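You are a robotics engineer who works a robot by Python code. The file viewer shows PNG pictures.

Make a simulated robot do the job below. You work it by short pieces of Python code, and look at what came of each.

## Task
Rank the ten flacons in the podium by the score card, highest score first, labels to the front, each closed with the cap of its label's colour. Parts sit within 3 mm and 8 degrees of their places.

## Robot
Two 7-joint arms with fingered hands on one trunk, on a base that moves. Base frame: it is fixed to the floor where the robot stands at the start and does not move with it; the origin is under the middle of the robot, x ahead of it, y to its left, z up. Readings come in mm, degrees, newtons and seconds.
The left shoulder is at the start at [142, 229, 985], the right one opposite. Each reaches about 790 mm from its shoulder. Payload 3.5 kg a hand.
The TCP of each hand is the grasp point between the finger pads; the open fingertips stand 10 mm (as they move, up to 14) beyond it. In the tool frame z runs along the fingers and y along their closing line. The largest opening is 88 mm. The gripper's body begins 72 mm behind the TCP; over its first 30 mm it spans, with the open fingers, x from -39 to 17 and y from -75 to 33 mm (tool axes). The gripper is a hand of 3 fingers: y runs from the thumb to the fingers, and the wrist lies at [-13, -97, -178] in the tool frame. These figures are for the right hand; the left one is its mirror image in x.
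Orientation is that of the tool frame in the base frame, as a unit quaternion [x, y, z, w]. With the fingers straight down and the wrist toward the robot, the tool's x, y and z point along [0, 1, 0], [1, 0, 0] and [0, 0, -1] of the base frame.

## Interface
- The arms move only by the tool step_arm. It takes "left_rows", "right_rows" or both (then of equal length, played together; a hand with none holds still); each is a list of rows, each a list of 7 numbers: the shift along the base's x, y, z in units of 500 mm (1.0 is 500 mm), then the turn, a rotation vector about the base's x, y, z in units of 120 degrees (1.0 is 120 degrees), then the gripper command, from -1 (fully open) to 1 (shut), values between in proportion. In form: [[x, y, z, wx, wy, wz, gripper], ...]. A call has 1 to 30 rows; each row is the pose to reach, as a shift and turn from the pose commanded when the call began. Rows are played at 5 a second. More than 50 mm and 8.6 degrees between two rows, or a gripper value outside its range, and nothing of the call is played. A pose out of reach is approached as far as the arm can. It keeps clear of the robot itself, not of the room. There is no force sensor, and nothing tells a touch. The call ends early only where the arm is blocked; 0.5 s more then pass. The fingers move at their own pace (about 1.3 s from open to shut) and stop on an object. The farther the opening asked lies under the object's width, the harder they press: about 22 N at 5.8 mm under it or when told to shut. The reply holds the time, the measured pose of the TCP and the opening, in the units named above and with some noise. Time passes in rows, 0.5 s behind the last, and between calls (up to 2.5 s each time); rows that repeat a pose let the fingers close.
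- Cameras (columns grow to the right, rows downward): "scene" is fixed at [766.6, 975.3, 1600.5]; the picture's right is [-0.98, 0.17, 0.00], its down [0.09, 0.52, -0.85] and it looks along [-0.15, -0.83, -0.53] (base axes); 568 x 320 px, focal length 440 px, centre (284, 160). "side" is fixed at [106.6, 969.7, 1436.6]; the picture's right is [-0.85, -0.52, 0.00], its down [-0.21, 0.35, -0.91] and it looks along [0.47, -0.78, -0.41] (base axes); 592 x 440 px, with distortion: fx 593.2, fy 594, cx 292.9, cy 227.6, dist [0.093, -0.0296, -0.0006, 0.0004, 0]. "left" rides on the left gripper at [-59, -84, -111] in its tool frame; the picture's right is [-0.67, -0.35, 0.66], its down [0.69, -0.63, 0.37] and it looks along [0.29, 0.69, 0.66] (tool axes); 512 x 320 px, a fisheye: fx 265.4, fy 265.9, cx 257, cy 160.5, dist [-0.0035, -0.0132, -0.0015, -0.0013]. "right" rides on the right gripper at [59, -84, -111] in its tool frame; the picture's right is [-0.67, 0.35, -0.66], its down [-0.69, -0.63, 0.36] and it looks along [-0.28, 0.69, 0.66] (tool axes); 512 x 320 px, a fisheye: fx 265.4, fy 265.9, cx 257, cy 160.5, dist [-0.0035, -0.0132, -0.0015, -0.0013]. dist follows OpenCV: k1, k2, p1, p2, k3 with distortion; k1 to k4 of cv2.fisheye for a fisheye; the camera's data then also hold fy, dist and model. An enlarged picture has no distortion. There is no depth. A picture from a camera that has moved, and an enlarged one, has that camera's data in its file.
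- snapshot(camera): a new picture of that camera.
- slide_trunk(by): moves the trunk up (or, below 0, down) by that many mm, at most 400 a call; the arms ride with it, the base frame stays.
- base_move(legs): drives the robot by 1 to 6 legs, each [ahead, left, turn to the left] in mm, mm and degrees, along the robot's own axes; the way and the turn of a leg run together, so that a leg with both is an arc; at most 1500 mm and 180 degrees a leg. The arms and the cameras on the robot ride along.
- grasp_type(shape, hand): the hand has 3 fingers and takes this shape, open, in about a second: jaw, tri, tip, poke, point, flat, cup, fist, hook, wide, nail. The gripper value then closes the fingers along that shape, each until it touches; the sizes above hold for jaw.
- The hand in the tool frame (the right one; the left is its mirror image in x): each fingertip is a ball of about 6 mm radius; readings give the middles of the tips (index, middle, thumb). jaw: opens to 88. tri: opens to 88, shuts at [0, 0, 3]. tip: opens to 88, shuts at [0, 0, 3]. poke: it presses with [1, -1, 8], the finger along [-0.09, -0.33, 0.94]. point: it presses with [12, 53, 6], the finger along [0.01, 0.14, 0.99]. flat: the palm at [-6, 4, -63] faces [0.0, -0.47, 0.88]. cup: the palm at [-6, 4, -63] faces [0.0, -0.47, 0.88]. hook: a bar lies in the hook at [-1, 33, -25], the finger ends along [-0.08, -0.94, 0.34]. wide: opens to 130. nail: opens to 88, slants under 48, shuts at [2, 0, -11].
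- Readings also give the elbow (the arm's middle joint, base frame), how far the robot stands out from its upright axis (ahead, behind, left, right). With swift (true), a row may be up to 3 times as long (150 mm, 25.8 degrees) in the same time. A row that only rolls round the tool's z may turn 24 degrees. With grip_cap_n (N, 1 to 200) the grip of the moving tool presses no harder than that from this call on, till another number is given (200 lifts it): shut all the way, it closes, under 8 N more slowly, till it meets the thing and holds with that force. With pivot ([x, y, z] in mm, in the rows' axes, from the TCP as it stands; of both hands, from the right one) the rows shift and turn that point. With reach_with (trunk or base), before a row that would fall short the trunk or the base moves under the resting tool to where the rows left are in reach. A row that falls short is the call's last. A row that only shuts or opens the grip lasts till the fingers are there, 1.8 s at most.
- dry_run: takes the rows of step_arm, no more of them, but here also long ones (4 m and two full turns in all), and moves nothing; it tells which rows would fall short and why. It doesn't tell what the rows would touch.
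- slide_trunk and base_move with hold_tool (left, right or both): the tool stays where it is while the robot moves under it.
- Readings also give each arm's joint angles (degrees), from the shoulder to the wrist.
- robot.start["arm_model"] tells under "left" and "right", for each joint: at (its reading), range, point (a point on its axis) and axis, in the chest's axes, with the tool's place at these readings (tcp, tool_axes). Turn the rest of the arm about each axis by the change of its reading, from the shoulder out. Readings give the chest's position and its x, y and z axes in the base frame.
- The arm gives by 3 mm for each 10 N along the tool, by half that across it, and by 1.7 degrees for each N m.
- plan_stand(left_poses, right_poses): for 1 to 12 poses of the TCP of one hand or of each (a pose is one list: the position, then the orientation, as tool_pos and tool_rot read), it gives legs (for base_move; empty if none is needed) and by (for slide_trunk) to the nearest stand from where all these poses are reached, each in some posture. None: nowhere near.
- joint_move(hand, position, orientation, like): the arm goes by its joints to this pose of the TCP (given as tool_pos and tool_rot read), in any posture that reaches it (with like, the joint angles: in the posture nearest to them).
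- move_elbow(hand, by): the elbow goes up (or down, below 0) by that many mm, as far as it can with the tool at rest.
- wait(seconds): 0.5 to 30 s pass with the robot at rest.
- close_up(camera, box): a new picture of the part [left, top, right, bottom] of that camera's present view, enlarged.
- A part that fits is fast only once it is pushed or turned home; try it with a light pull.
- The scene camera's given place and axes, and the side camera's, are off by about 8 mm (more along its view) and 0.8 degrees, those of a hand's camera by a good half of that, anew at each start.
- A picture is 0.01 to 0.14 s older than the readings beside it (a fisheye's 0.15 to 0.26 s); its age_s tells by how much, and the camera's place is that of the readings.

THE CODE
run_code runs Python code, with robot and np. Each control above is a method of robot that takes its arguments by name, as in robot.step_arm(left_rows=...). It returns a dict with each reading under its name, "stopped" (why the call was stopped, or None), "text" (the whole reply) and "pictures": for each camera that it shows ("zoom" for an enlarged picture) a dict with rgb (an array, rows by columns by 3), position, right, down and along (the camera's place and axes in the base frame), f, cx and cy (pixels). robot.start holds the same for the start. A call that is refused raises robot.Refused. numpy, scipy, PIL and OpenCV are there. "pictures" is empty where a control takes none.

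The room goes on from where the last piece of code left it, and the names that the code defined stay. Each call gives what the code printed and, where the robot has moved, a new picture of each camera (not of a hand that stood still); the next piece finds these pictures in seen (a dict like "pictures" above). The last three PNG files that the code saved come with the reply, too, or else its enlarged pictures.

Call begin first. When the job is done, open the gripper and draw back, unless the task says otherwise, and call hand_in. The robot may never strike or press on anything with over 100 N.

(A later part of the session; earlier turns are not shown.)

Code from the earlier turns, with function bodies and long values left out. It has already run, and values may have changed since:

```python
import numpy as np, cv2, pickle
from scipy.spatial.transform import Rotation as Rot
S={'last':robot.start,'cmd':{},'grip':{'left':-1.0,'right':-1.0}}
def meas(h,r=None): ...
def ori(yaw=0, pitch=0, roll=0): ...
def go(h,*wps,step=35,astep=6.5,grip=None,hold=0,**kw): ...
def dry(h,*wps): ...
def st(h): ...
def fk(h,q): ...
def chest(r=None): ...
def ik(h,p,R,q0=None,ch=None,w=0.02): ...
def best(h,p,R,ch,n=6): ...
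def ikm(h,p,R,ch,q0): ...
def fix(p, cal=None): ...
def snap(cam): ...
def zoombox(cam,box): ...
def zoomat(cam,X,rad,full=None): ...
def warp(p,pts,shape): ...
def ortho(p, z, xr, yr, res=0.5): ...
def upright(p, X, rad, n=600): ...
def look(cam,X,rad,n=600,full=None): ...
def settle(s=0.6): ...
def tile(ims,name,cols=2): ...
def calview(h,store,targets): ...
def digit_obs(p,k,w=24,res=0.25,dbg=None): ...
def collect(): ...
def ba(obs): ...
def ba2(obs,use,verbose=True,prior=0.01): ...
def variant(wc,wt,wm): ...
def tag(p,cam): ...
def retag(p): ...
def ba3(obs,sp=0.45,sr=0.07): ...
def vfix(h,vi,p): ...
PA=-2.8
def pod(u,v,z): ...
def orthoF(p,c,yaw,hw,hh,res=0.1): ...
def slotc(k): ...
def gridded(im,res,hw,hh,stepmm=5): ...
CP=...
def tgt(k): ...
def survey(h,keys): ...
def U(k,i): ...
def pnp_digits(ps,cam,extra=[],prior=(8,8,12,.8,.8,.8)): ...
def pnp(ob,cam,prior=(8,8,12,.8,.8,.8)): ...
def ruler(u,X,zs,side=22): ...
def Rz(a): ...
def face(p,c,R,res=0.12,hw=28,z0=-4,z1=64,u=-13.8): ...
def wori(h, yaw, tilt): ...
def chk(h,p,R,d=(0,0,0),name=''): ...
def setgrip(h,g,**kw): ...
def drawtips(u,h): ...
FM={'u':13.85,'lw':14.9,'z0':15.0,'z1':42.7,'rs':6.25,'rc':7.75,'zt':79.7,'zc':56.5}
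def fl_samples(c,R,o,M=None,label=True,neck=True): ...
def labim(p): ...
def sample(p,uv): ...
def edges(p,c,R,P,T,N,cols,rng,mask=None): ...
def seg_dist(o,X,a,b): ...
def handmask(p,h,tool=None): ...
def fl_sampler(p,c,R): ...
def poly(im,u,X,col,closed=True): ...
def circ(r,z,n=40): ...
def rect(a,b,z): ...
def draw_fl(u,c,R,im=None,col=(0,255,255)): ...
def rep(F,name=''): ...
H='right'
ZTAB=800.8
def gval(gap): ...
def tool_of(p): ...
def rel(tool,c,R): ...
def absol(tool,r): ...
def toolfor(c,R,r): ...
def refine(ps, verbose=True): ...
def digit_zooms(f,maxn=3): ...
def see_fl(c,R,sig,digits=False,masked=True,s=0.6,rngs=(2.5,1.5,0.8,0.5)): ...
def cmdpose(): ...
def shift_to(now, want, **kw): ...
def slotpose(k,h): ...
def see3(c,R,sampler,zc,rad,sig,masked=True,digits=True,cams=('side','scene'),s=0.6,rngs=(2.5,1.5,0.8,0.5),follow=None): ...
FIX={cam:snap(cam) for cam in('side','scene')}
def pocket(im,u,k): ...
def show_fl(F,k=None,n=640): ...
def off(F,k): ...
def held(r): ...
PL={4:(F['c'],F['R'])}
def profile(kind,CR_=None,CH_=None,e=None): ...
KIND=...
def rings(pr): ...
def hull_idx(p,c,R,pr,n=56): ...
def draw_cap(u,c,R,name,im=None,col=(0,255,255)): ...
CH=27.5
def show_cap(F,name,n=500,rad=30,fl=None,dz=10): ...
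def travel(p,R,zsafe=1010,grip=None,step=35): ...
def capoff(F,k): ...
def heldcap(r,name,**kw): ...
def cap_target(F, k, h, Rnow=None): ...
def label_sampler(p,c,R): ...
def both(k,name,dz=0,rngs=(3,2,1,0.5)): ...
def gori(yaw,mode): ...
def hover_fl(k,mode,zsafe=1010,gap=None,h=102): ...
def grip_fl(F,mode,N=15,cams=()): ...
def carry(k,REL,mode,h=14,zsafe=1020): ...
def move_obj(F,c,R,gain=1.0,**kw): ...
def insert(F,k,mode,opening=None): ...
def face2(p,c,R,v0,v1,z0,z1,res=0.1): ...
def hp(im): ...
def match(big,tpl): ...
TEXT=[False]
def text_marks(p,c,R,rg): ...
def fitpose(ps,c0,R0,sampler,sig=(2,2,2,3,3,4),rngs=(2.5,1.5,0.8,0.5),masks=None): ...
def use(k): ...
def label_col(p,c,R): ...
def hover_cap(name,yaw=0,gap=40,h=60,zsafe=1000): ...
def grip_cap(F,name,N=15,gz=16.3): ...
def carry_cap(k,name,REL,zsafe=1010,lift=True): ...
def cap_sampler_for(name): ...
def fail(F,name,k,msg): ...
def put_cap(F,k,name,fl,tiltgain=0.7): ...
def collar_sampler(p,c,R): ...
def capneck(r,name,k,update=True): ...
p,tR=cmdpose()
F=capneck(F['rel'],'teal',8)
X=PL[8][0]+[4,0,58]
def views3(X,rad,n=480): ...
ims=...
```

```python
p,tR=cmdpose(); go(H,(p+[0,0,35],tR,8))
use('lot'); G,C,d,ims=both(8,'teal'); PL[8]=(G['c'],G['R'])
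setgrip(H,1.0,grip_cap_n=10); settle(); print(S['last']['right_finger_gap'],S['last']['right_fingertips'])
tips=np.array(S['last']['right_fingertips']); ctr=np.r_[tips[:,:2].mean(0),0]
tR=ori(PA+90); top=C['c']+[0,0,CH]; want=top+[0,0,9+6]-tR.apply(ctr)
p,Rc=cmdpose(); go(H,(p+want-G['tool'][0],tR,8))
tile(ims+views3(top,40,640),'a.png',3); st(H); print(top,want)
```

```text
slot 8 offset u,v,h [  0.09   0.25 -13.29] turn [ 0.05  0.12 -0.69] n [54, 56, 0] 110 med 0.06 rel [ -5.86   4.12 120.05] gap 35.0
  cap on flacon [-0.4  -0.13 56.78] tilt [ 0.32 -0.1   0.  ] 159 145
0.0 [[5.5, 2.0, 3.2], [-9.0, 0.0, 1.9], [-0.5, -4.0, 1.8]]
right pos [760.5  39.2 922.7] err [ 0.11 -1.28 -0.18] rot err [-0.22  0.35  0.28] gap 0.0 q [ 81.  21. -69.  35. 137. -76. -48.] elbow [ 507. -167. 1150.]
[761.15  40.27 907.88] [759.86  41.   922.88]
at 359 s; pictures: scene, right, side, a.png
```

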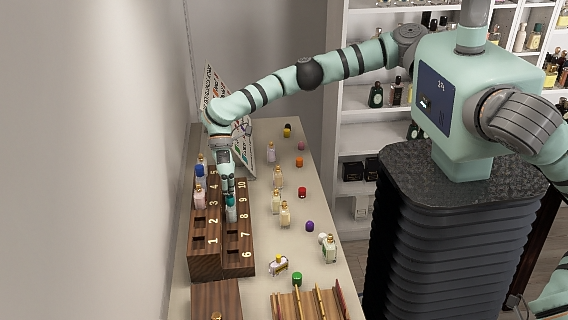

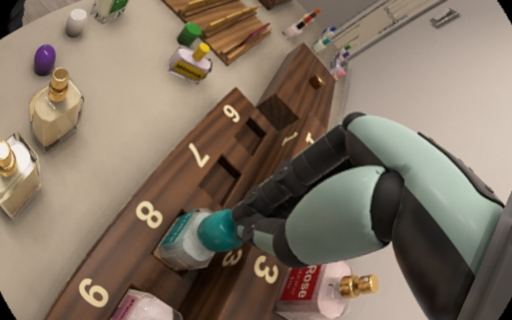

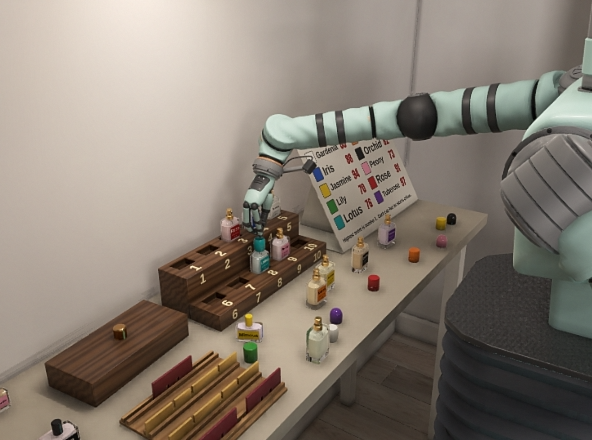

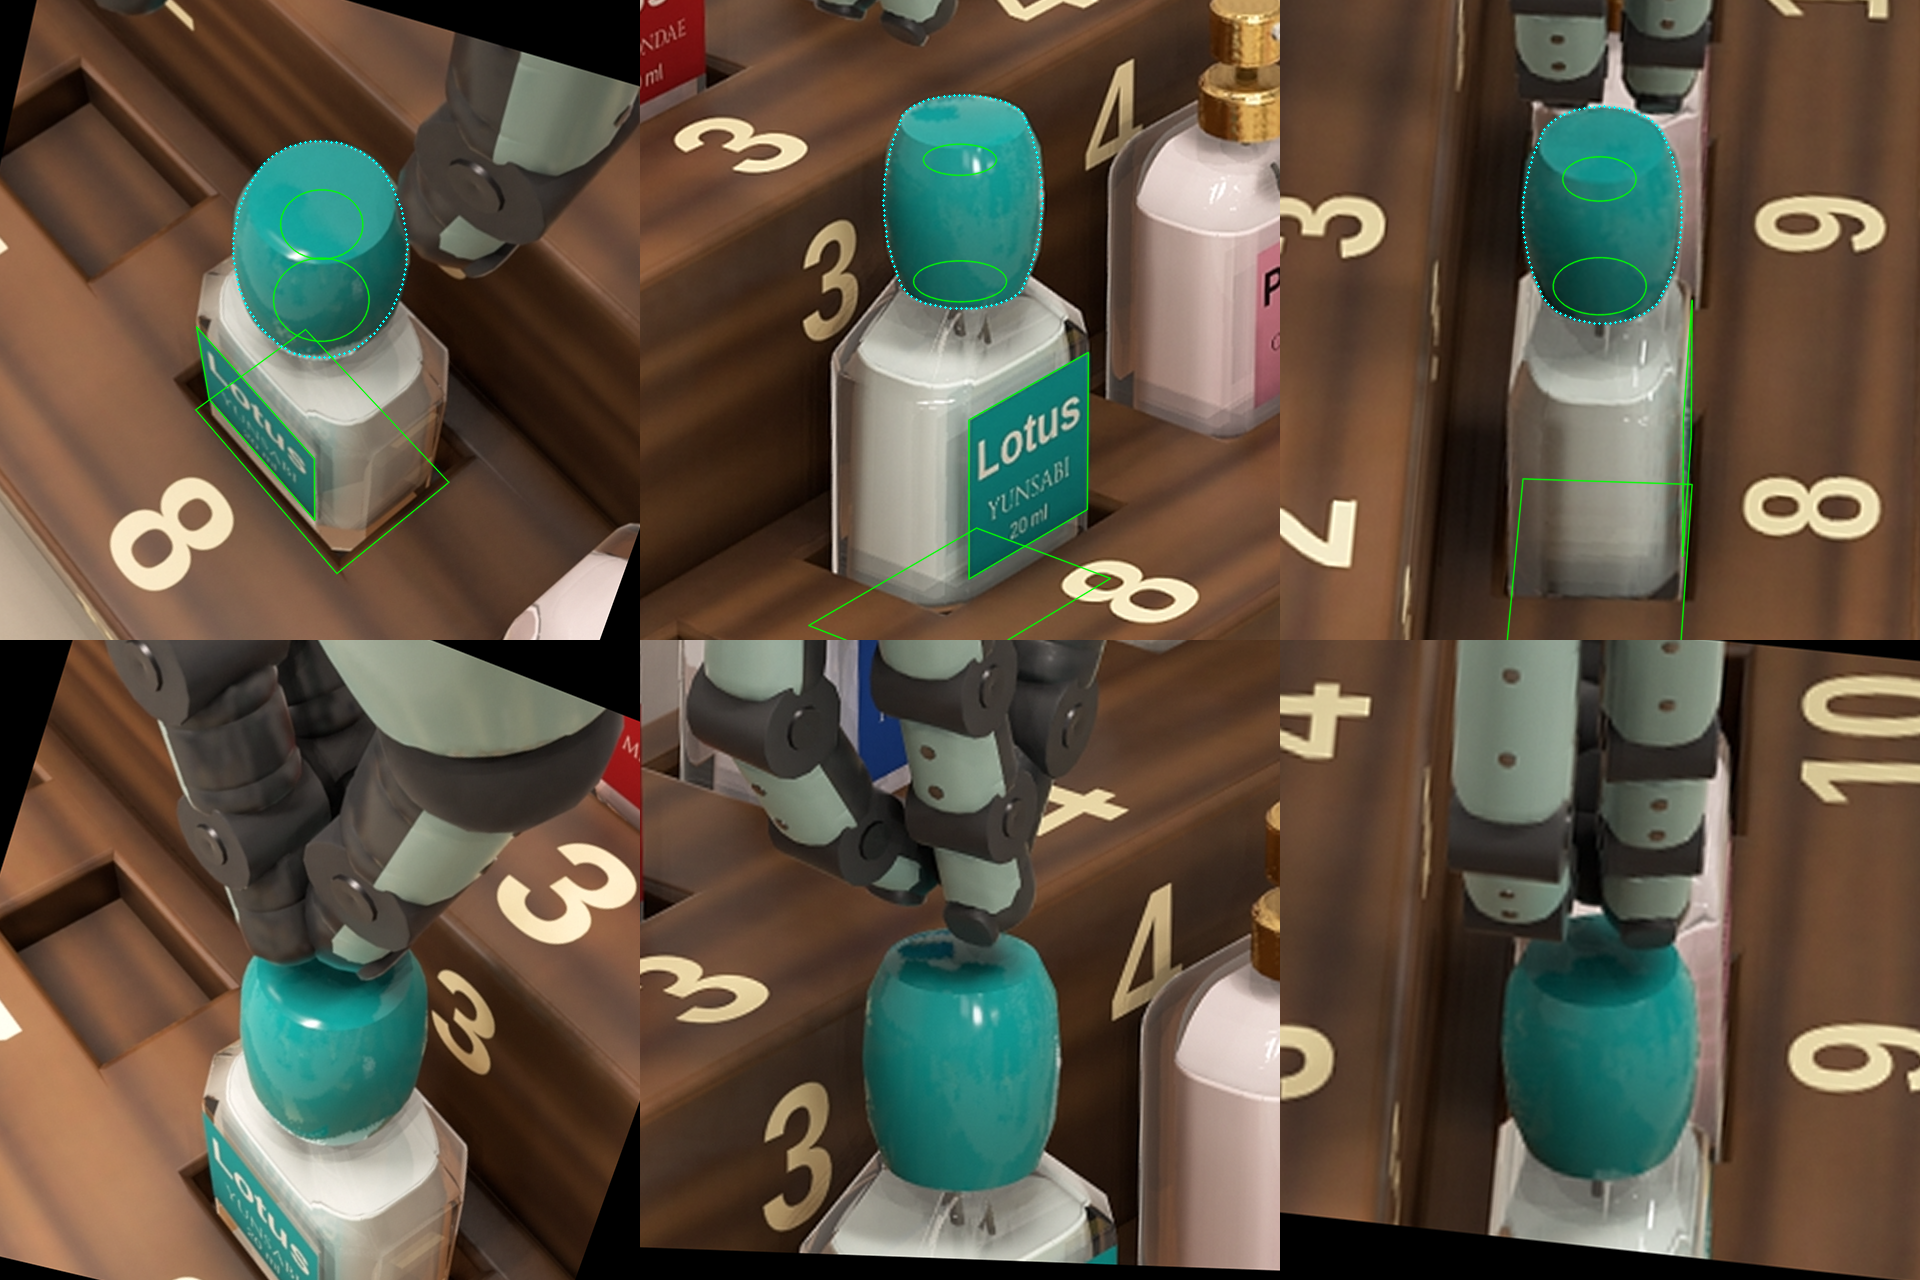

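```python
p,tR=cmdpose(); go(H,(p+[0,0.8,-6],tR,3),(p+[0,0.8,-12.5],tR,1.5),hold=2); st(H); print(S['last']['right_fingertips']); ims=views3(top,40,640)
p,tR=cmdpose(); go(H,(p+[0,0,18],tR,4)); setgrip(H,gval(38))
def pull_test(k,name,C=None,N=6):
    tR=ori(PA+(90 if k>5 else 0))
    if C is None: G,C,d,_=both(k,name); PL[k]=(G['c'],G['R']); tool=G['tool']
    want=C['c']+[0,0,17]+tR.apply([1.0,0,0]); p,Rc=cmdpose(); dd=want-tool[0]
    go(H,(p+np.r_[dd[:2],0],tR,5),(p+dd,tR,7)); setgrip(H,gval(29)); setgrip(H,1.0,grip_cap_n=N); print('  grip',S['last'][H+'_finger_gap'],S['last'][H+'_fingertips'])
    p,tR=cmdpose(); go(H,(p+[0,0,4.5],tR),step=2); print('pull:'); G,C,d,im2=both(k,name,2)
    lifted=G['c'][2]-PL[k][0][2]; ok=lifted>1.5 and d[2]<58.3
    p,tR=cmdpose(); go(H,(p+[0,0,-5.3],tR),step=2); setgrip(H,gval(37)); p,tR=cmdpose(); go(H,(p+[0,0,20],tR,7),(p+[0,0,50],tR,15))
    print('HOLDS' if ok else 'DOES NOT HOLD',round(lifted,1)); G,C,d,im3=both(k,name); PL[k]=(G['c'],G['R']); return ok,im2,im3
ok,im2,im3=pull_test(8,'teal'); tile(ims+im2+im3,'a.png',3)
```

```text
right pos [760.7  41.  917.3] err [ 0.31 -0.28  6.92] rot err [ 0.23 -0.01 -0.06] gap 0.0 q [ 80.  19. -68.  32. 137. -76. -50.] elbow [ 506. -159. 1148.]
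[[5.0, 1.0, 3.1], [-9.0, 0.0, 1.9], [-0.7, -3.4, 1.0]]
  slot 8 offset u,v,h [ -0.03   0.29 -13.31] turn [ 0.1   0.2  -0.63] n [54, 56, 0] 110 med 0.04 rel [ -1.25  -0.63 104.66] gap 37.6
  cap on flacon [-0.08  0.3  57.22] tilt [ 0.9 -0.2  0. ] 127 113
  grip 17.4 [[5.8, 14.6, 2.6], [-10.2, 14.5, 3.2], [0.3, -16.5, 3.8]]
pull:
  slot 8 offset u,v,h [-0.4   1.09 -8.11] turn [ 0.69  0.43 -1.19] n [55, 56, 0] 111 med 0.04 rel [-1.06  0.56 73.78] gap 16.5
  cap on flacon [-0.3   0.15 57.29] tilt [ 0.56 -0.11  0.  ] 89 86
HOLDS 5.2
  slot 8 offset u,v,h [ -0.36   1.08 -13.23] turn [-0.07  0.06 -1.34] n [54, 56, 0] 110 med 0.05 rel [ -1.28   0.46 123.57] gap 33.9
  cap on flacon [ 0.   -0.   57.08] tilt [0.57 0.27 0.  ] 173 162
at 375 s; pictures: scene, right, side, a.png
```

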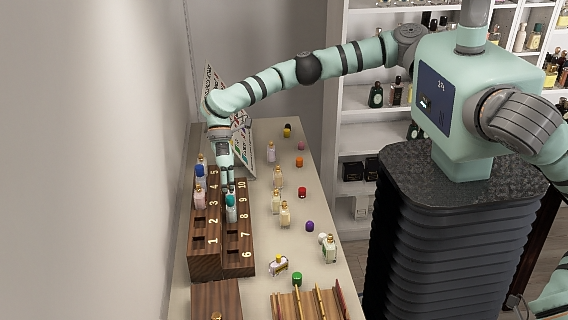

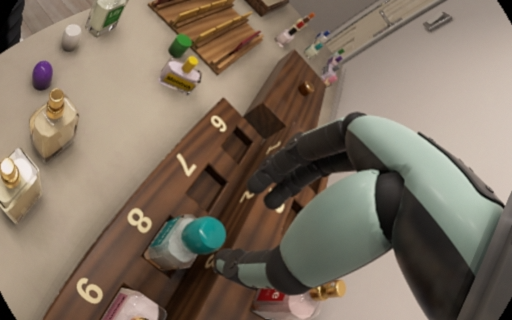

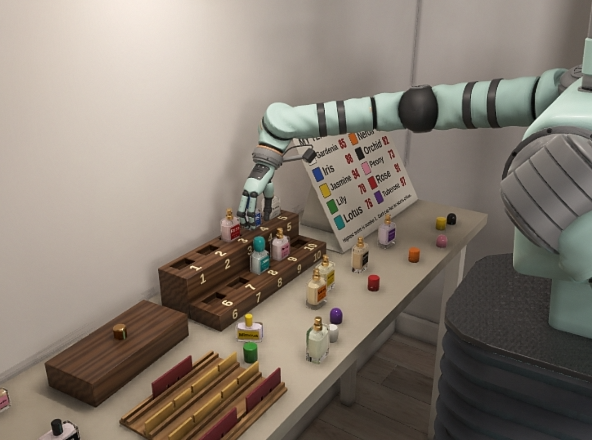

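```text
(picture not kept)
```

```python
CX=-1.2
def hover_cap(name,yaw=0,gap=39,h=60,zsafe=1000):
    c=np.r_[CP[name][:2],ZTAB]; tR=ori(yaw)
    travel(c+[0,0,h]-tR.apply([CX,0,0]),tR,zsafe,grip=gval(gap))
    F=see3(c,Rz(0),cap_sampler_for(name),14,30,(2,2,0.3,.05,.05,.01),digits=False,cams=()); print(name,'hover rel',F['rel'][0],'c',F['c'],F['per'],F['inl']); return F
def grip_cap(F,name,gap=19.5,gz=None):
    gz=gz or {'dome':14.8,'barrel':16.8}.get(KIND[name],18.5)
    tR=cmdpose()[1]; want=F['c']+[0,0,gz]-tR.apply([CX,0,0]); p=cmdpose()[0]; d=want-F['tool'][0]
    go(H,(p+np.r_[d[:2],-5],tR,8),(p+d,tR,10))
    for it in range(3):
        F=see3(F['c'],Rz(0),cap_sampler_for(name),14,30,(1.5,1.5,0.5,.05,.05,.01),digits=False,cams=()); print(' low rel',F['rel'][0],F['per'],F['inl']); a=show_cap(F,name)
        e=F['rel'][0]-[CX,0,gz]
        if np.abs(e).max()>4: tile(a,'err.png'); raise RuntimeError('cap off')
        if np.abs(e).max()<1.0 or it==2: break
        p=cmdpose()[0]; go(H,(p+0.8*tR.apply(e),tR))
    setgrip(H,gval(29)); setgrip(H,gval(gap),grip_cap_n=10)
    F=see3(F['c'],Rz(0),cap_sampler_for(name),14,30,(1.5,1.5,0.7,2,2,.01),digits=False,cams=()); print(' held rel',F['rel'][0],'tilt',np.degrees(F['R'].as_rotvec()),F['per'],F['inl'],'gap',S['last'][H+'_finger_gap'],S['last'][H+'_fingertips'])
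    F['ims']=a+show_cap(F,name); return F
use('peo'); F=hover_cap('pink',yaw=60,zsafe=1010); st(H)
F=grip_cap(F,'pink'); p,tR=cmdpose(); go(H,(p+[0,0,5],tR,2.5))
F2=see3(None,None,cap_sampler_for('pink'),12,34,(1.2,1.2,2,2.5,2.5,.01),follow=F['rel'],digits=False,rngs=(4,2.5,1.5,0.8,0.5)); print(F2['rel'][0],F2['c'],np.degrees(F2['R'].as_rotvec()),S['last']['right_finger_gap'])
tile(F['ims']+show_cap(F2,'pink'),'a.png',3)
```

```text
pink hover rel [-1.26 -0.65 60.8 ] c [ 489.19 -339.99  800.52] [49] 48
right pos [ 488.2 -338.9  860.4] err [ 0.76 -0.47 -0.4 ] rot err [ 0.25  0.05 -0.02] gap 36.9 q [ 40. 100. -80. 107. 158. -32. -85.] elbow [ 254. -465. 1246.]
 low rel [-1.32 -0.16 14.74] [47] 41
 held rel [-2.12  1.41 14.98] tilt [ 0.76 -1.02 -0.  ] [32] 32 gap 19.3 [[5.1, 15.3, 3.2], [-9.3, 16.0, 3.2], [0.1, -15.2, 2.6]]
[-1.66  0.42 15.41] [ 489.72 -339.54  804.53] [-0.5   1.26 -0.04] 18.2
at 388 s; pictures: scene, right, side, a.png
```

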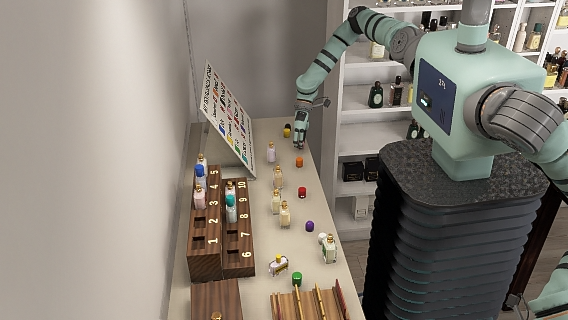

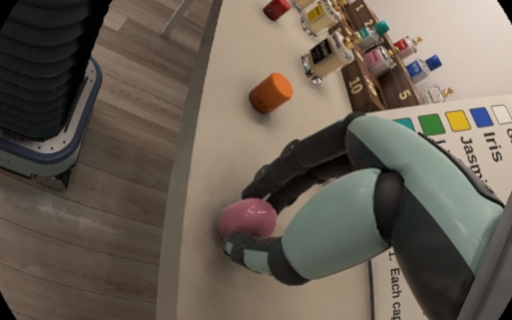

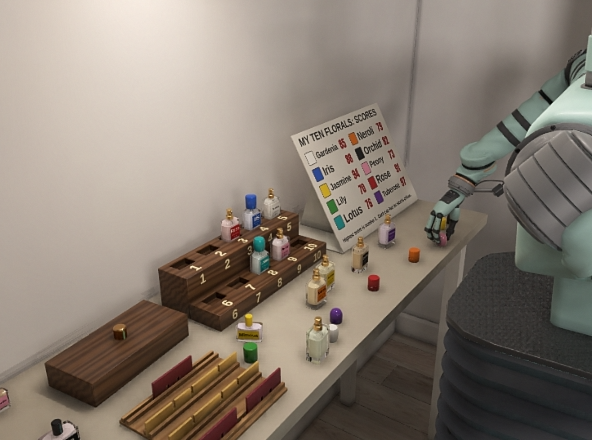

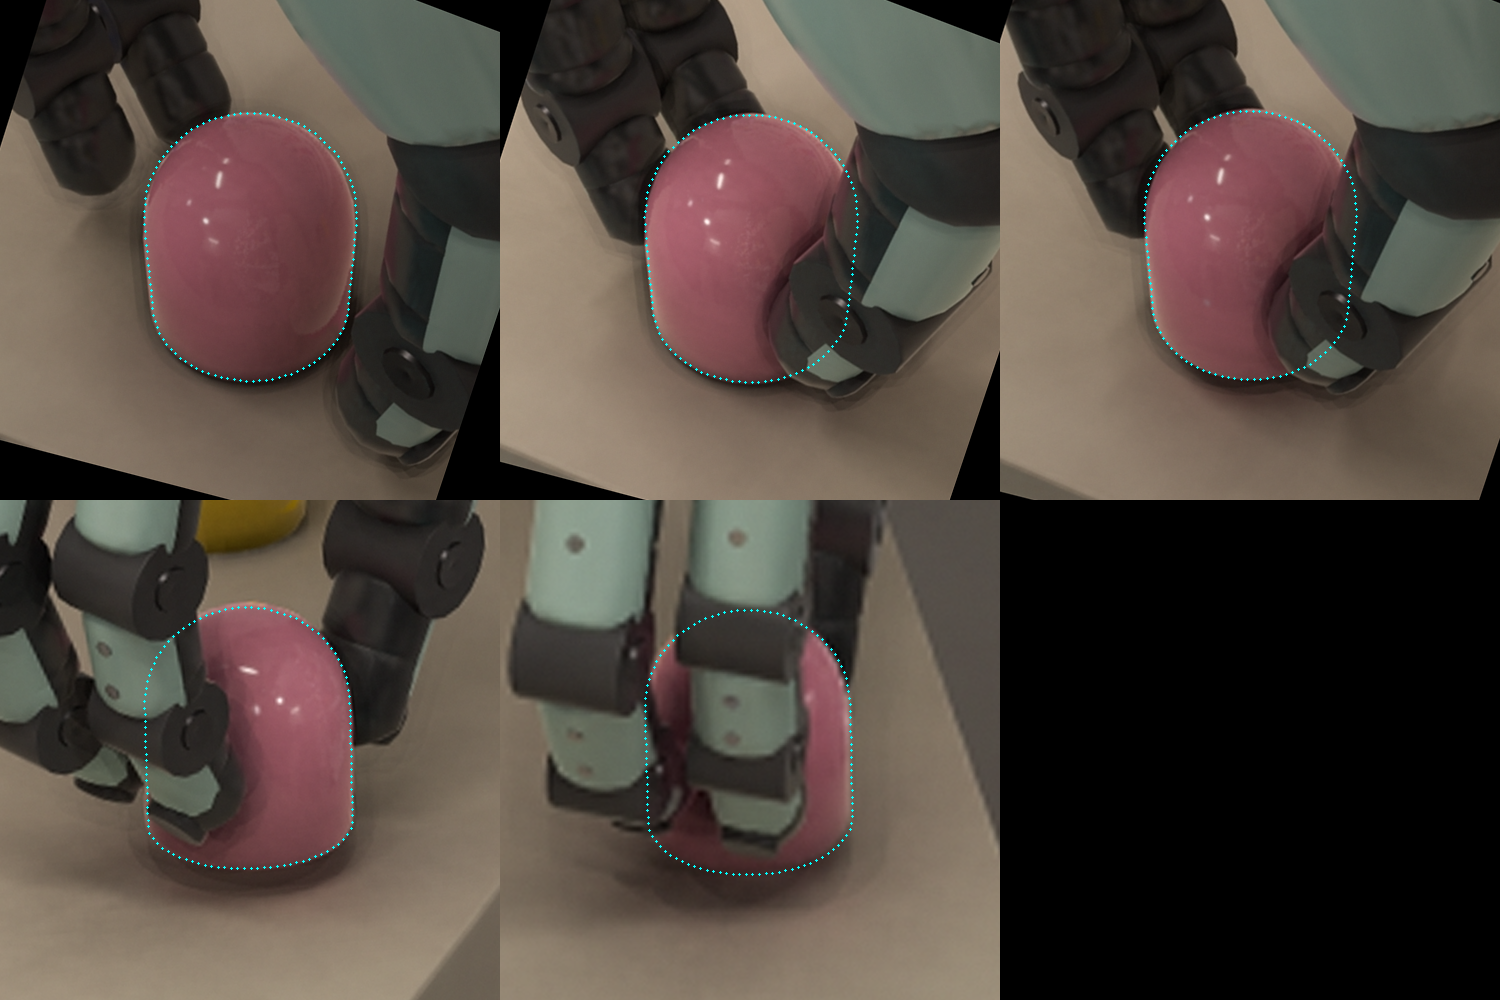

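```python
def cap_step(F,k,name,h,g=1.0,tiltgain=0.6,neck=False):
    c,R=cap_target(F,k,h); want=toolfor(c,R,F['rel']); now=F['tool']; p,Rc=cmdpose()
    dR=Rot.from_rotvec((want[1]*now[1].inv()).as_rotvec()*tiltgain*g)
    d=c-F['c']; d[:2]*=g; arm=now[0]-F['c']
    go(H,(p+d+dR.apply(arm)-arm,dR*Rc),step=3); F=capneck(F['rel'],name,k) if neck else heldcap(F['rel'],name); d,t=capoff(F,k)
    if F['inl']<35: fail(F,name,k,'poor fit')
    return F,d,t
def seat_cap(F,k,name):
    for it in range(6):
        F,d,t=cap_step(F,k,name,82,1.0 if it==0 else 0.75)
        if np.hypot(*d[:2])<1.0 and np.abs(t).max()<2: break
    else: fail(F,name,k,'not aligned')
    for it in range(4):
        F,d,t=cap_step(F,k,name,67,0.7,tiltgain=0 if it==0 else 0.4,neck=True)
        if d[2]>70: fail(F,name,k,'cap caught high')
        if np.hypot(*d[:2])<0.55: break
    ims=show_cap(F,name,640,40,PL[k],-5)
    F,d,t=cap_step(F,k,name,62.3,0.5,tiltgain=0)
    if d[2]<63.5: F,d,t=cap_step(F,k,name,58,0.5,tiltgain=0)
    else: print('  caught on the collar; letting go')
    setgrip(H,gval(26)); setgrip(H,gval(36)); p,tR=cmdpose(); go(H,(p+[0,0,32],tR,8))
    print('released:'); G,C,d,im2=both(k,name); PL[k]=(G['c'],G['R'])
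    if d[2]>58.5: tile(ims+im2,'err.png',3); raise RuntimeError('cap stands high')
    return G,C,ims
def press_cap(k,name,G,C,depth=6):
    setgrip(H,1.0,grip_cap_n=10); settle(); tips=np.array(S['last'][H+'_fingertips']); ctr=np.r_[tips[:,:2].mean(0),0]
    tR=ori(PA+(90 if k>5 else 0)); top=C['c']+[0,0,CH]; want=top+[0,0,9+4]-tR.apply(ctr)
    p,Rc=cmdpose(); go(H,(p+want-G['tool'][0],tR,8)); settle(); f=snap(H); tool=tool_of(refine([f]+digit_zooms(f,2),verbose=False)[0]); e=want-tool[0]; print('  over cap, error',e)
    p,tR=cmdpose(); p=p+e*[0.7,0.7,1]; go(H,(p+[0,0,-3],tR,3),(p+[0,0,-4-depth],tR,1.5),hold=2); st(H); ims=views3(top,40,640)
    p,tR=cmdpose(); go(H,(p+[0,0,depth+11],tR,4)); setgrip(H,gval(38)); return ims
def pull_test(k,name):
    tR=ori(PA+(90 if k>5 else 0))
    G,C,d,_=both(k,name); PL[k]=(G['c'],G['R']); tool=G['tool']
    want=C['c']+[0,0,{'dome':15.5,'barrel':17}.get(KIND[name],18.5)]+tR.apply([1.0,0,0]); p,Rc=cmdpose(); dd=want-tool[0]
    go(H,(p+np.r_[dd[:2],0],tR,5),(p+dd,tR,7)); setgrip(H,gval(29)); setgrip(H,gval(19.5),grip_cap_n=10); print('  grip',S['last'][H+'_finger_gap'])
    p,tR=cmdpose(); go(H,(p+[0,0,4.5],tR),step=2); print('pull:'); G,C,d,im2=both(k,name,2)
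    lifted=G['c'][2]-PL[k][0][2]; ok=lifted>1.5 and d[2]<58.3
    p,tR=cmdpose(); go(H,(p+[0,0,-5.3],tR),step=2); setgrip(H,gval(37)); p,tR=cmdpose(); go(H,(p+[0,0,20],tR,7),(p+[0,0,50],tR,15))
    print('HOLDS' if ok else 'DOES NOT HOLD',round(lifted,1)); G,C,d,im3=both(k,name); PL[k]=(G['c'],G['R']); return ok,im2,im3
def small(ims,n=420): return [cv2.resize(np.asarray(i['rgb'] if isinstance(i,dict) else i),(n,n),interpolation=cv2.INTER_AREA) for i in ims]
def finish_cap(F,k,name):
    G,C,i1=seat_cap(F,k,name); i2=press_cap(k,name,G,C); ok,i3,i4=pull_test(k,name); tile(small(i1+i2+i4),'b.png',3); HOLD[k]=ok
HOLD={4:True,8:True}
F=carry_cap(9,'pink',F2['rel']); finish_cap(F,9,'pink')
```

```text
cap over 9 u,v,h [-1.88  0.44 89.18] tilt [-3.44 12.16] n [27, 37, 11] 70 med 0.07 rel [ 0.65 -0.3  16.99] gap 17.6
right pos [757.2 -33.2 928.9] err [ 1.49  0.98 -0.28] rot err [-0.   -0.11 -0.06] gap 17.6 q [ 74.  32. -60.  47. 131. -81. -44.] elbow [ 496. -236. 1140.]
  cap over 9 u,v,h [-0.89 -0.38 81.64] tilt [-1.94  6.33] n [28, 36, 12] 68 med 0.07 rel [ 0.87 -0.57 16.95] gap 17.6
  cap over 9 u,v,h [-0.39 -1.1  82.04] tilt [-1.05  3.86] n [28, 36, 12] 68 med 0.07 rel [ 0.94 -0.5  16.99] gap 17.6
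  cap over 9 u,v,h [-0.2  -0.04 81.89] tilt [-0.69  2.36] n [28, 35, 13] 69 med 0.06 rel [ 0.97 -0.47 17.11] gap 17.6
  cap over 9 u,v,h [ 0.57  0.15 81.75] tilt [-0.18  1.26] n [28, 35, 13] 72 med 0.07 rel [ 0.98 -0.45 17.06] gap 17.6
   flacon [ -0.37  -0.44 -13.27] [66, 66, 11] 141  cap over 9 u,v,h [ 0.13  0.26 66.82] tilt [-0.59  1.34] n [28, 35, 12] 69 med 0.06 rel [ 1.03 -0.53 17.05] gap 17.6
  cap over 9 u,v,h [ 0.01  0.05 62.53] tilt [-1.61  2.07] n [27, 34, 12] 66 med 0.06 rel [ 0.84 -0.59 16.84] gap 17.6
  cap over 9 u,v,h [-0.14 -0.13 58.59] tilt [-1.78  1.92] n [28, 35, 13] 69 med 0.07 rel [ 0.83 -0.59 16.99] gap 17.6
released:
  slot 9 offset u,v,h [ -0.44  -0.42 -13.23] turn [ 0.09  0.36 -0.3 ] n [55, 55, 0] 101 med 0.04 rel [ 21.09  -7.07 104.93] gap 34.0
  cap on flacon [-0.52 -0.16 57.18] tilt [-0.56 -0.59  0.  ] 145 138
  over cap, error [-0.55  0.84 -0.45]
right pos [757.2 -34.8 914.7] err [1.37 0.52 4.34] rot err [ 0.11 -0.23 -0.18] gap 0.2 q [ 74.  31. -60.  45. 131. -80. -47.] elbow [ 500. -233. 1133.]
  slot 9 offset u,v,h [ -0.57  -0.69 -13.24] turn [ 0.06  0.23 -0.47] n [55, 56, 0] 102 med 0.05 rel [ -1.44   1.19 104.33] gap 36.1
  cap on flacon [ 0.06  0.16 57.51] tilt [ 0.19 -0.82  0.  ] 129 122
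  grip 17.3
pull:
  slot 9 offset u,v,h [ -0.34  -0.52 -13.15] turn [0.24 0.39 0.15] n [55, 56, 0] 104 med 0.04 rel [-0.49  0.07 77.87] gap 17.2
  cap on flacon [-0.14 -0.1  57.6 ] tilt [-0.81 -0.61  0.  ] 90 85
DOES NOT HOLD 0.1
  slot 9 offset u,v,h [ -0.28  -0.7  -13.19] turn [0.06 0.21 0.07] n [54, 56, 0] 106 med 0.04 rel [ -0.68  -0.63 122.81] gap 36.1
  cap on flacon [ 0.07  0.01 57.4 ] tilt [ 0.32 -0.46  0.  ] 160 153
at 431 s; pictures: scene, right, side, b.png
```

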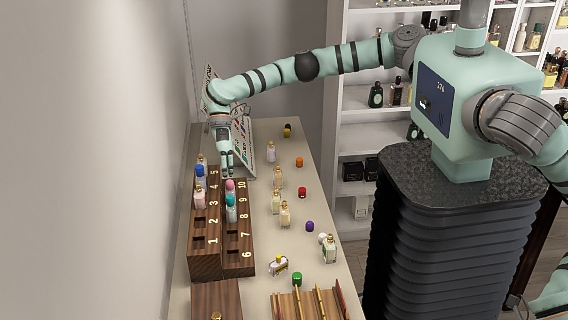

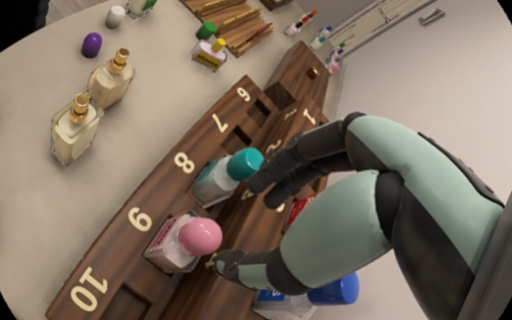

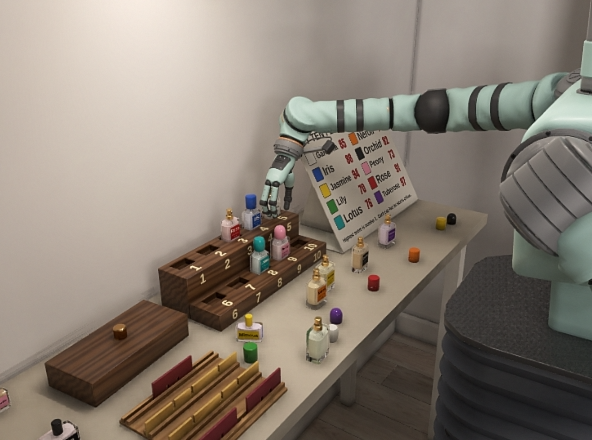

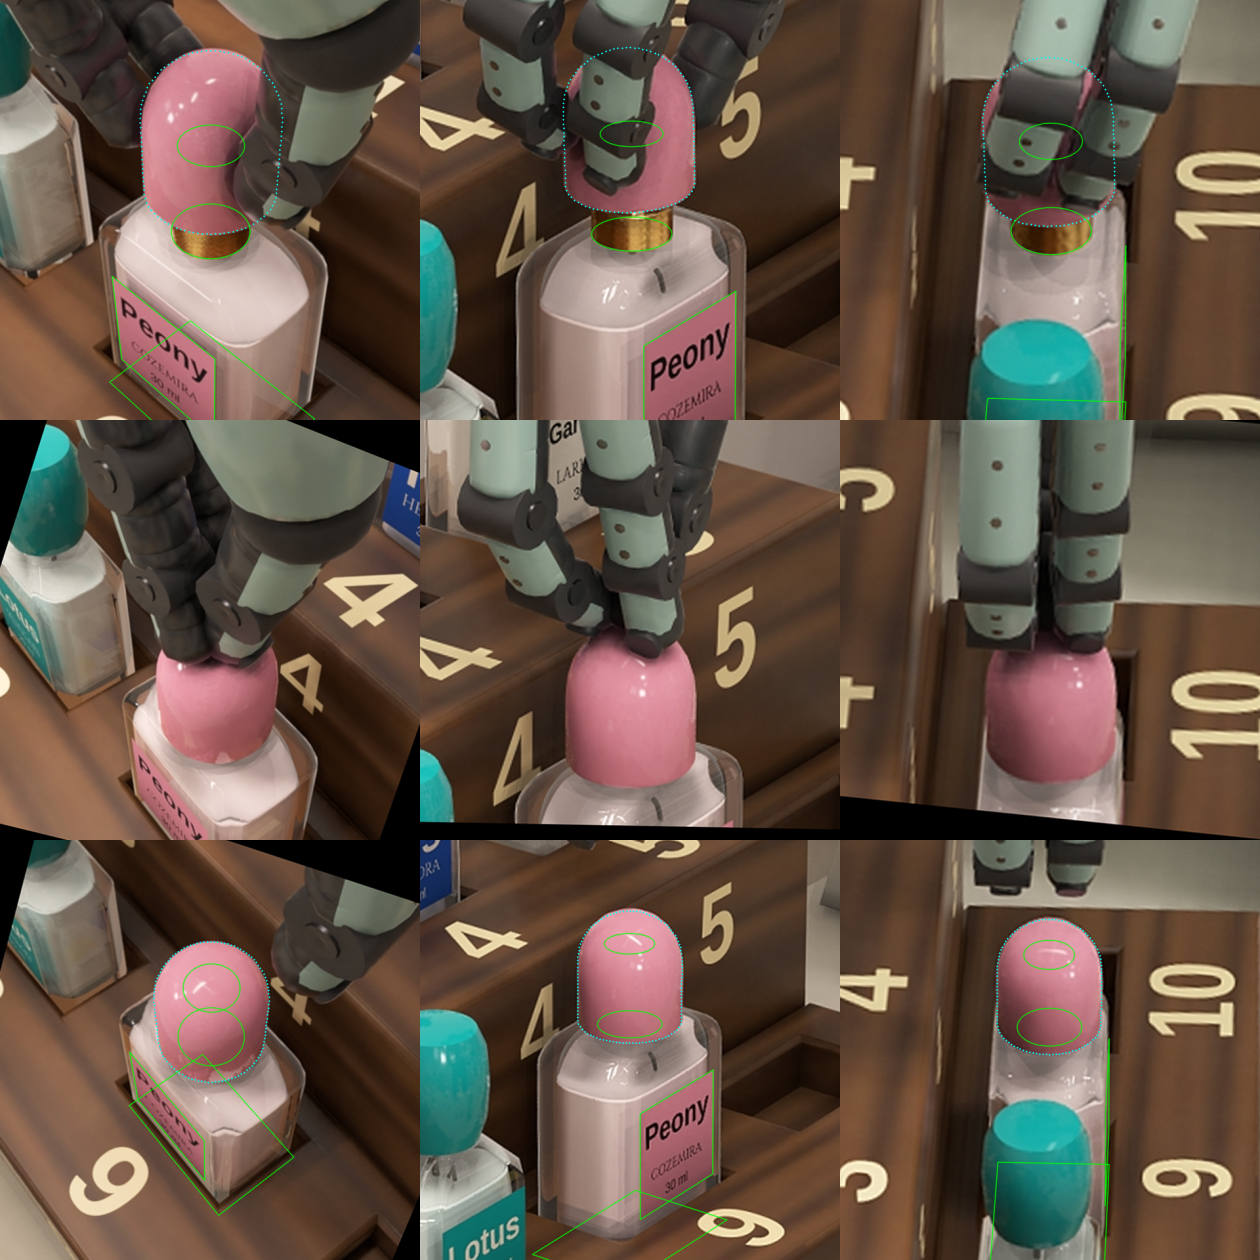

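```python
def pull_test(k,name,gap=15.5):
    tR=ori(PA+(90 if k>5 else 0))
    G,C,d,_=both(k,name); PL[k]=(G['c'],G['R']); tool=G['tool']
    want=C['c']+[0,0,{'dome':15.,'barrel':17}.get(KIND[name],18.)]+tR.apply([1.0,0,0]); p,Rc=cmdpose(); dd=want-tool[0]
    go(H,(p+np.r_[dd[:2],0],tR,5),(p+dd,tR,7)); setgrip(H,gval(29)); setgrip(H,gval(gap),grip_cap_n=10); settle(); print('  grip',S['last'][H+'_finger_gap'],S['last'][H+'_fingertips'])
    p,tR=cmdpose(); go(H,(p+[0,0,4.5],tR),step=2); print('pull:'); G,C,d,im2=both(k,name,2)
    lifted=G['c'][2]-PL[k][0][2]; ok=lifted>1.5 and d[2]<58.3
    p,tR=cmdpose(); go(H,(p+[0,0,-5.3],tR),step=2); setgrip(H,gval(37)); p,tR=cmdpose(); go(H,(p+[0,0,20],tR,7),(p+[0,0,50],tR,15))
    print('HOLDS' if ok else 'NOT SHOWN TO HOLD',round(lifted,1)); G,C,d,im3=both(k,name); PL[k]=(G['c'],G['R']); return ok,im2,im3
ok,i3,i4=pull_test(9,'pink'); HOLD[9]=ok; tile(small(i3+i4),'b.png',3)
```

```text
slot 9 offset u,v,h [ -0.25  -0.75 -13.22] turn [0.02 0.21 0.08] n [54, 56, 0] 105 med 0.04 rel [ -0.76  -0.63 122.71] gap 36.1
  cap on flacon [ 0.06 -0.   57.44] tilt [ 0.26 -0.53  0.  ] 159 152
  grip 18.5 [[5.2, 13.8, 3.5], [-9.1, 13.5, 1.9], [-0.1, -14.9, 2.0]]
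pull:
  slot 9 offset u,v,h [-0.54 -0.48 -9.55] turn [0.38 0.75 1.19] n [55, 56, 0] 110 med 0.04 rel [-1.24  0.47 72.12] gap 18.4
  cap on flacon [-0.25 -0.17 57.68] tilt [-1.11 -0.16  0.  ] 76 72
HOLDS 3.7
  slot 9 offset u,v,h [  0.65  -1.2  -13.24] turn [-0.01  0.28 -0.08] n [55, 56, 0] 104 med 0.04 rel [ -1.94  -0.15 121.58] gap 36.5
  cap on flacon [ 0.04  0.01 57.51] tilt [ 0.23 -0.66  0.  ] 158 152
at 444 s; pictures: scene, side, b.png
```

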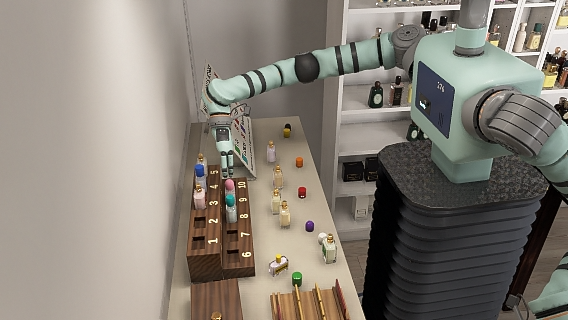

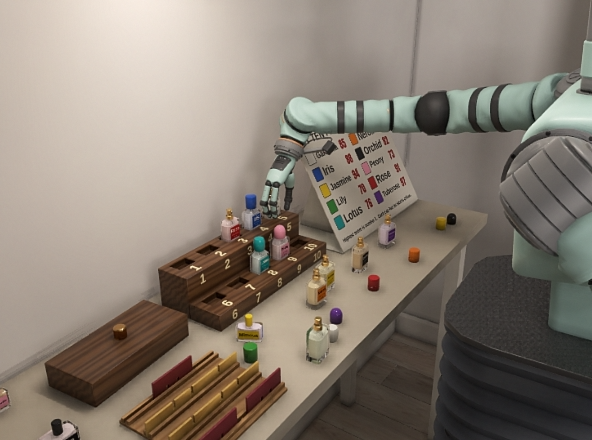

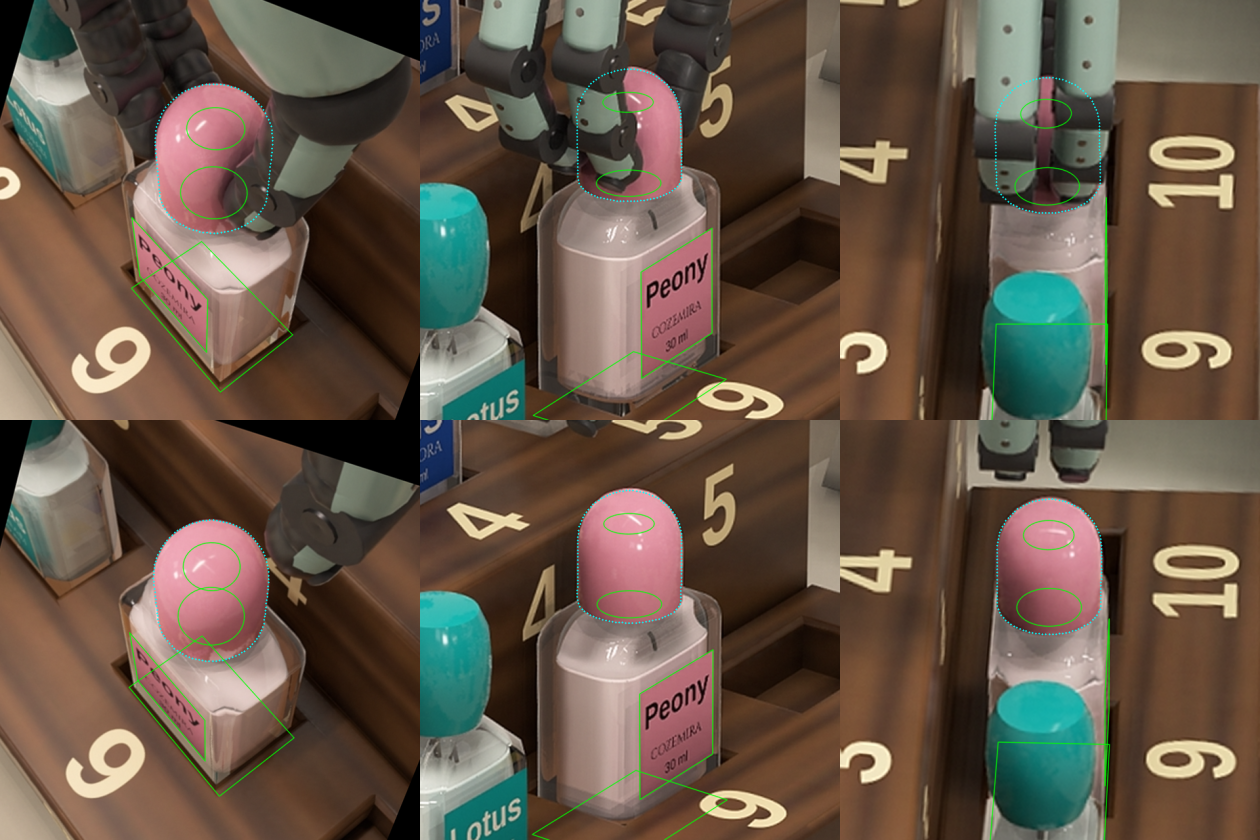

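```python
use('ros'); F=hover_cap('red',yaw=40,zsafe=1000); st(H)
F=grip_cap(F,'red',gap=16); a=F['ims']
F=carry_cap(3,'red',F['rel'],zsafe=1020); tile(small(a)+[np.zeros((420,420,3))]+small(show_cap(F,'red',640,40,PL[3],0)),'a.png',3)
```

```text
red hover rel [-2.6  -0.06 61.01] c [542.   -63.77 800.82] [46] 38
right pos [540.3 -61.9 861.4] err [-0.92  0.48  0.6 ] rot err [ 0.3   0.11 -0.05] gap 38.2 q [ 53.  64. -75. 127.  48. -57.  66.] elbow [ 389. -400. 1122.]
 low rel [ 0.52 -0.47 17.14] [46] 44
 low rel [-0.54 -0.8  17.55] [42] 41
 held rel [-1.05 -3.02 16.99] tilt [-1.23  0.98  0.  ] [35] 34 gap 17.8 [[5.4, 13.6, 3.1], [-9.4, 14.3, 3.5], [0.8, -17.1, 1.9]]
  cap over 3 u,v,h [ 2.6  -0.17 87.89] tilt [-3.12 -0.65] n [33, 38, 38] 104 med 0.07 rel [-2.99 -1.02 18.05] gap 18.4
right pos [842.2  38.9 983.7] err [ 0.04  1.18 -1.2 ] rot err [ 0.16 -0.   -0.12] gap 18.4 q [ 89.  19. -74.  44.  78. -72.  74.] elbow [ 513. -144. 1185.]
at 462 s; pictures: scene, right, side, a.png
```

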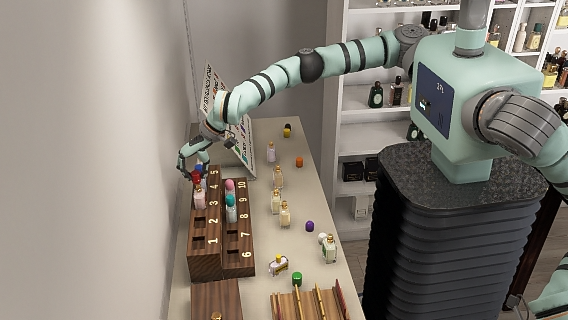

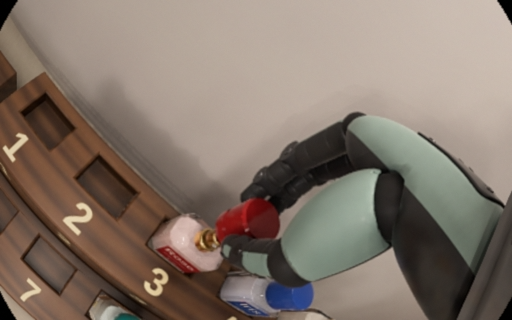

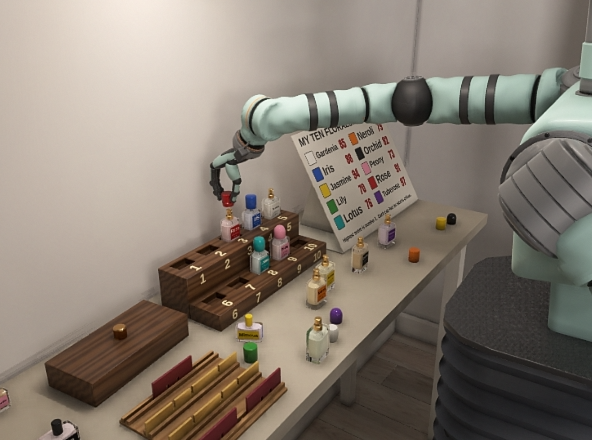

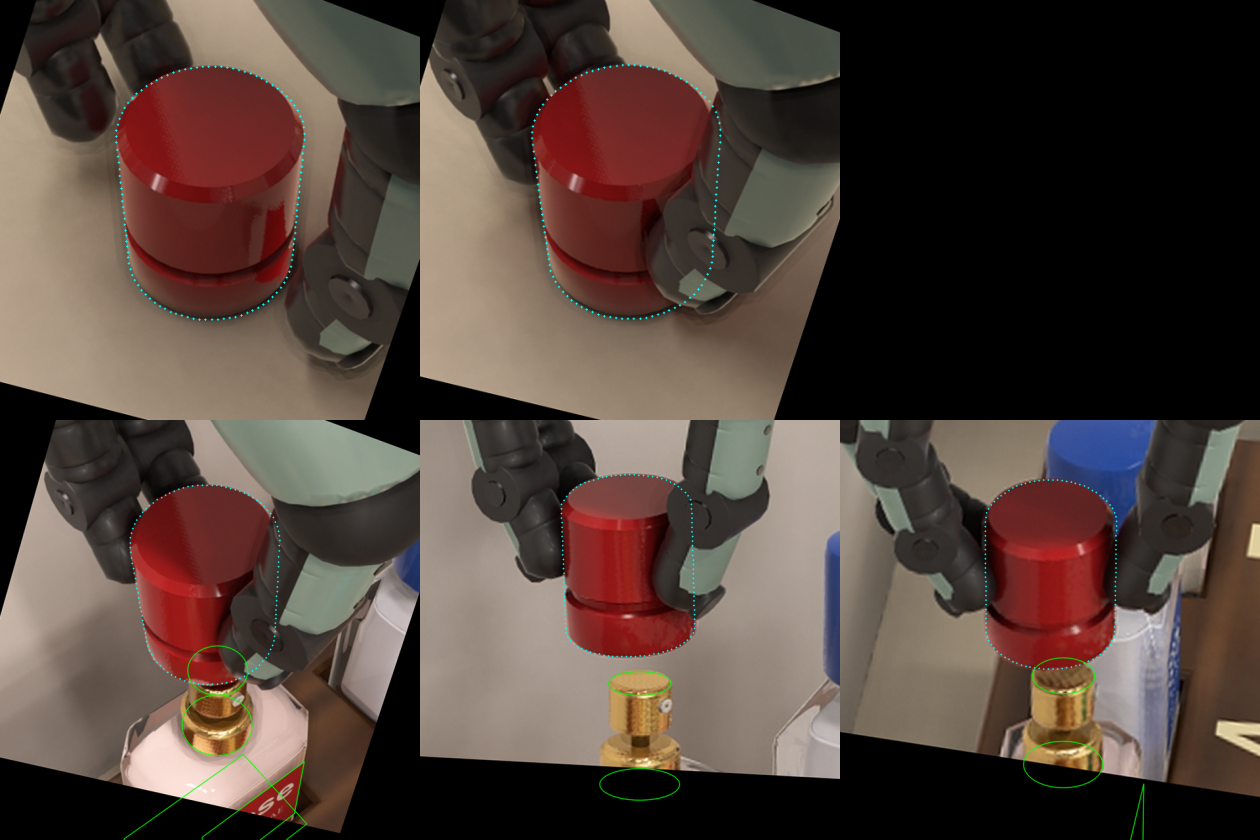

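```python
finish_cap(F,3,'red')
```

```text
cap over 3 u,v,h [-0.35 -0.61 82.76] tilt [-0.71  0.57] n [33, 34, 35] 99 med 0.12 rel [-3.16 -0.74 18.62] gap 17.2
   flacon [  0.14   0.55 -12.95] [58, 64, 13] 135  cap over 3 u,v,h [-0.21 -1.33 67.65] tilt [-2.69  0.94] n [30, 36, 34] 100 med 0.07 rel [-3.59 -1.13 18.3 ] gap 18.2
   flacon [  0.18   0.42 -13.09] [56, 64, 11] 131  cap over 3 u,v,h [ 0.01 -0.16 66.46] tilt [-1.44  1.18] n [31, 34, 37] 102 med 0.07 rel [-3.94 -0.91 18.27] gap 19.0
  cap over 3 u,v,h [ 0.42 -0.53 62.96] tilt [-1.43  1.05] n [32, 34, 34] 100 med 0.07 rel [-3.72 -0.91 18.03] gap 19.0
  cap over 3 u,v,h [ 0.2  -0.02 57.8 ] tilt [-1.02  1.24] n [33, 34, 34] 101 med 0.07 rel [-3.66 -0.92 17.95] gap 19.0
released:
  slot 3 offset u,v,h [  0.11   0.25 -12.88] turn [-0.08 -0.35 -1.23] n [56, 56, 0] 112 med 0.03 rel [ -7.36  -0.48 108.1 ] gap 35.4
  cap on flacon [ 0.75  0.01 57.23] tilt [-0.72 -0.31 -0.  ] 156 156
  over cap, error [ 0.6  -1.01 -0.28]
right pos [836.5  39.9 971.3] err [-3.34  1.33  6.58] rot err [ 0.23 -0.41  0.05] gap 0.2 q [ 89.  19. -75.  45.  77. -70.  75.] elbow [ 514. -142. 1180.]
  slot 3 offset u,v,h [  0.27   0.3  -12.84] turn [-0.09 -0.4  -1.36] n [56, 56, 0] 112 med 0.03 rel [ -3.42  -1.83 103.23] gap 35.6
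  cap on flacon [ 0.33 -0.21 57.51] tilt [-0.61 -0.18  0.  ] 155 155
  grip 18.2 [[4.6, 15.7, 3.0], [-8.8, 14.9, 3.5], [-0.5, -14.5, 2.7]]
pull:
  slot 3 offset u,v,h [ 0.42 -0.41 -8.76] turn [ 0.22 -0.13  0.58] n [49, 56, 0] 105 med 0.04 rel [-0.88 -0.04 75.72] gap 19.1
  cap on flacon [ 0.25 -0.15 57.73] tilt [-0.98 -0.16  0.  ] 107 107
HOLDS 4.1
  slot 3 offset u,v,h [  0.45  -0.12 -12.82] turn [-0.04 -0.37  0.43] n [56, 56, 0] 112 med 0.03 rel [ -1.24   0.21 126.07] gap 35.8
  cap on flacon [ 0.28 -0.17 57.5 ] tilt [-0.66 -0.15  0.  ] 161 160
at 496 s; pictures: scene, right, side, b.png
```

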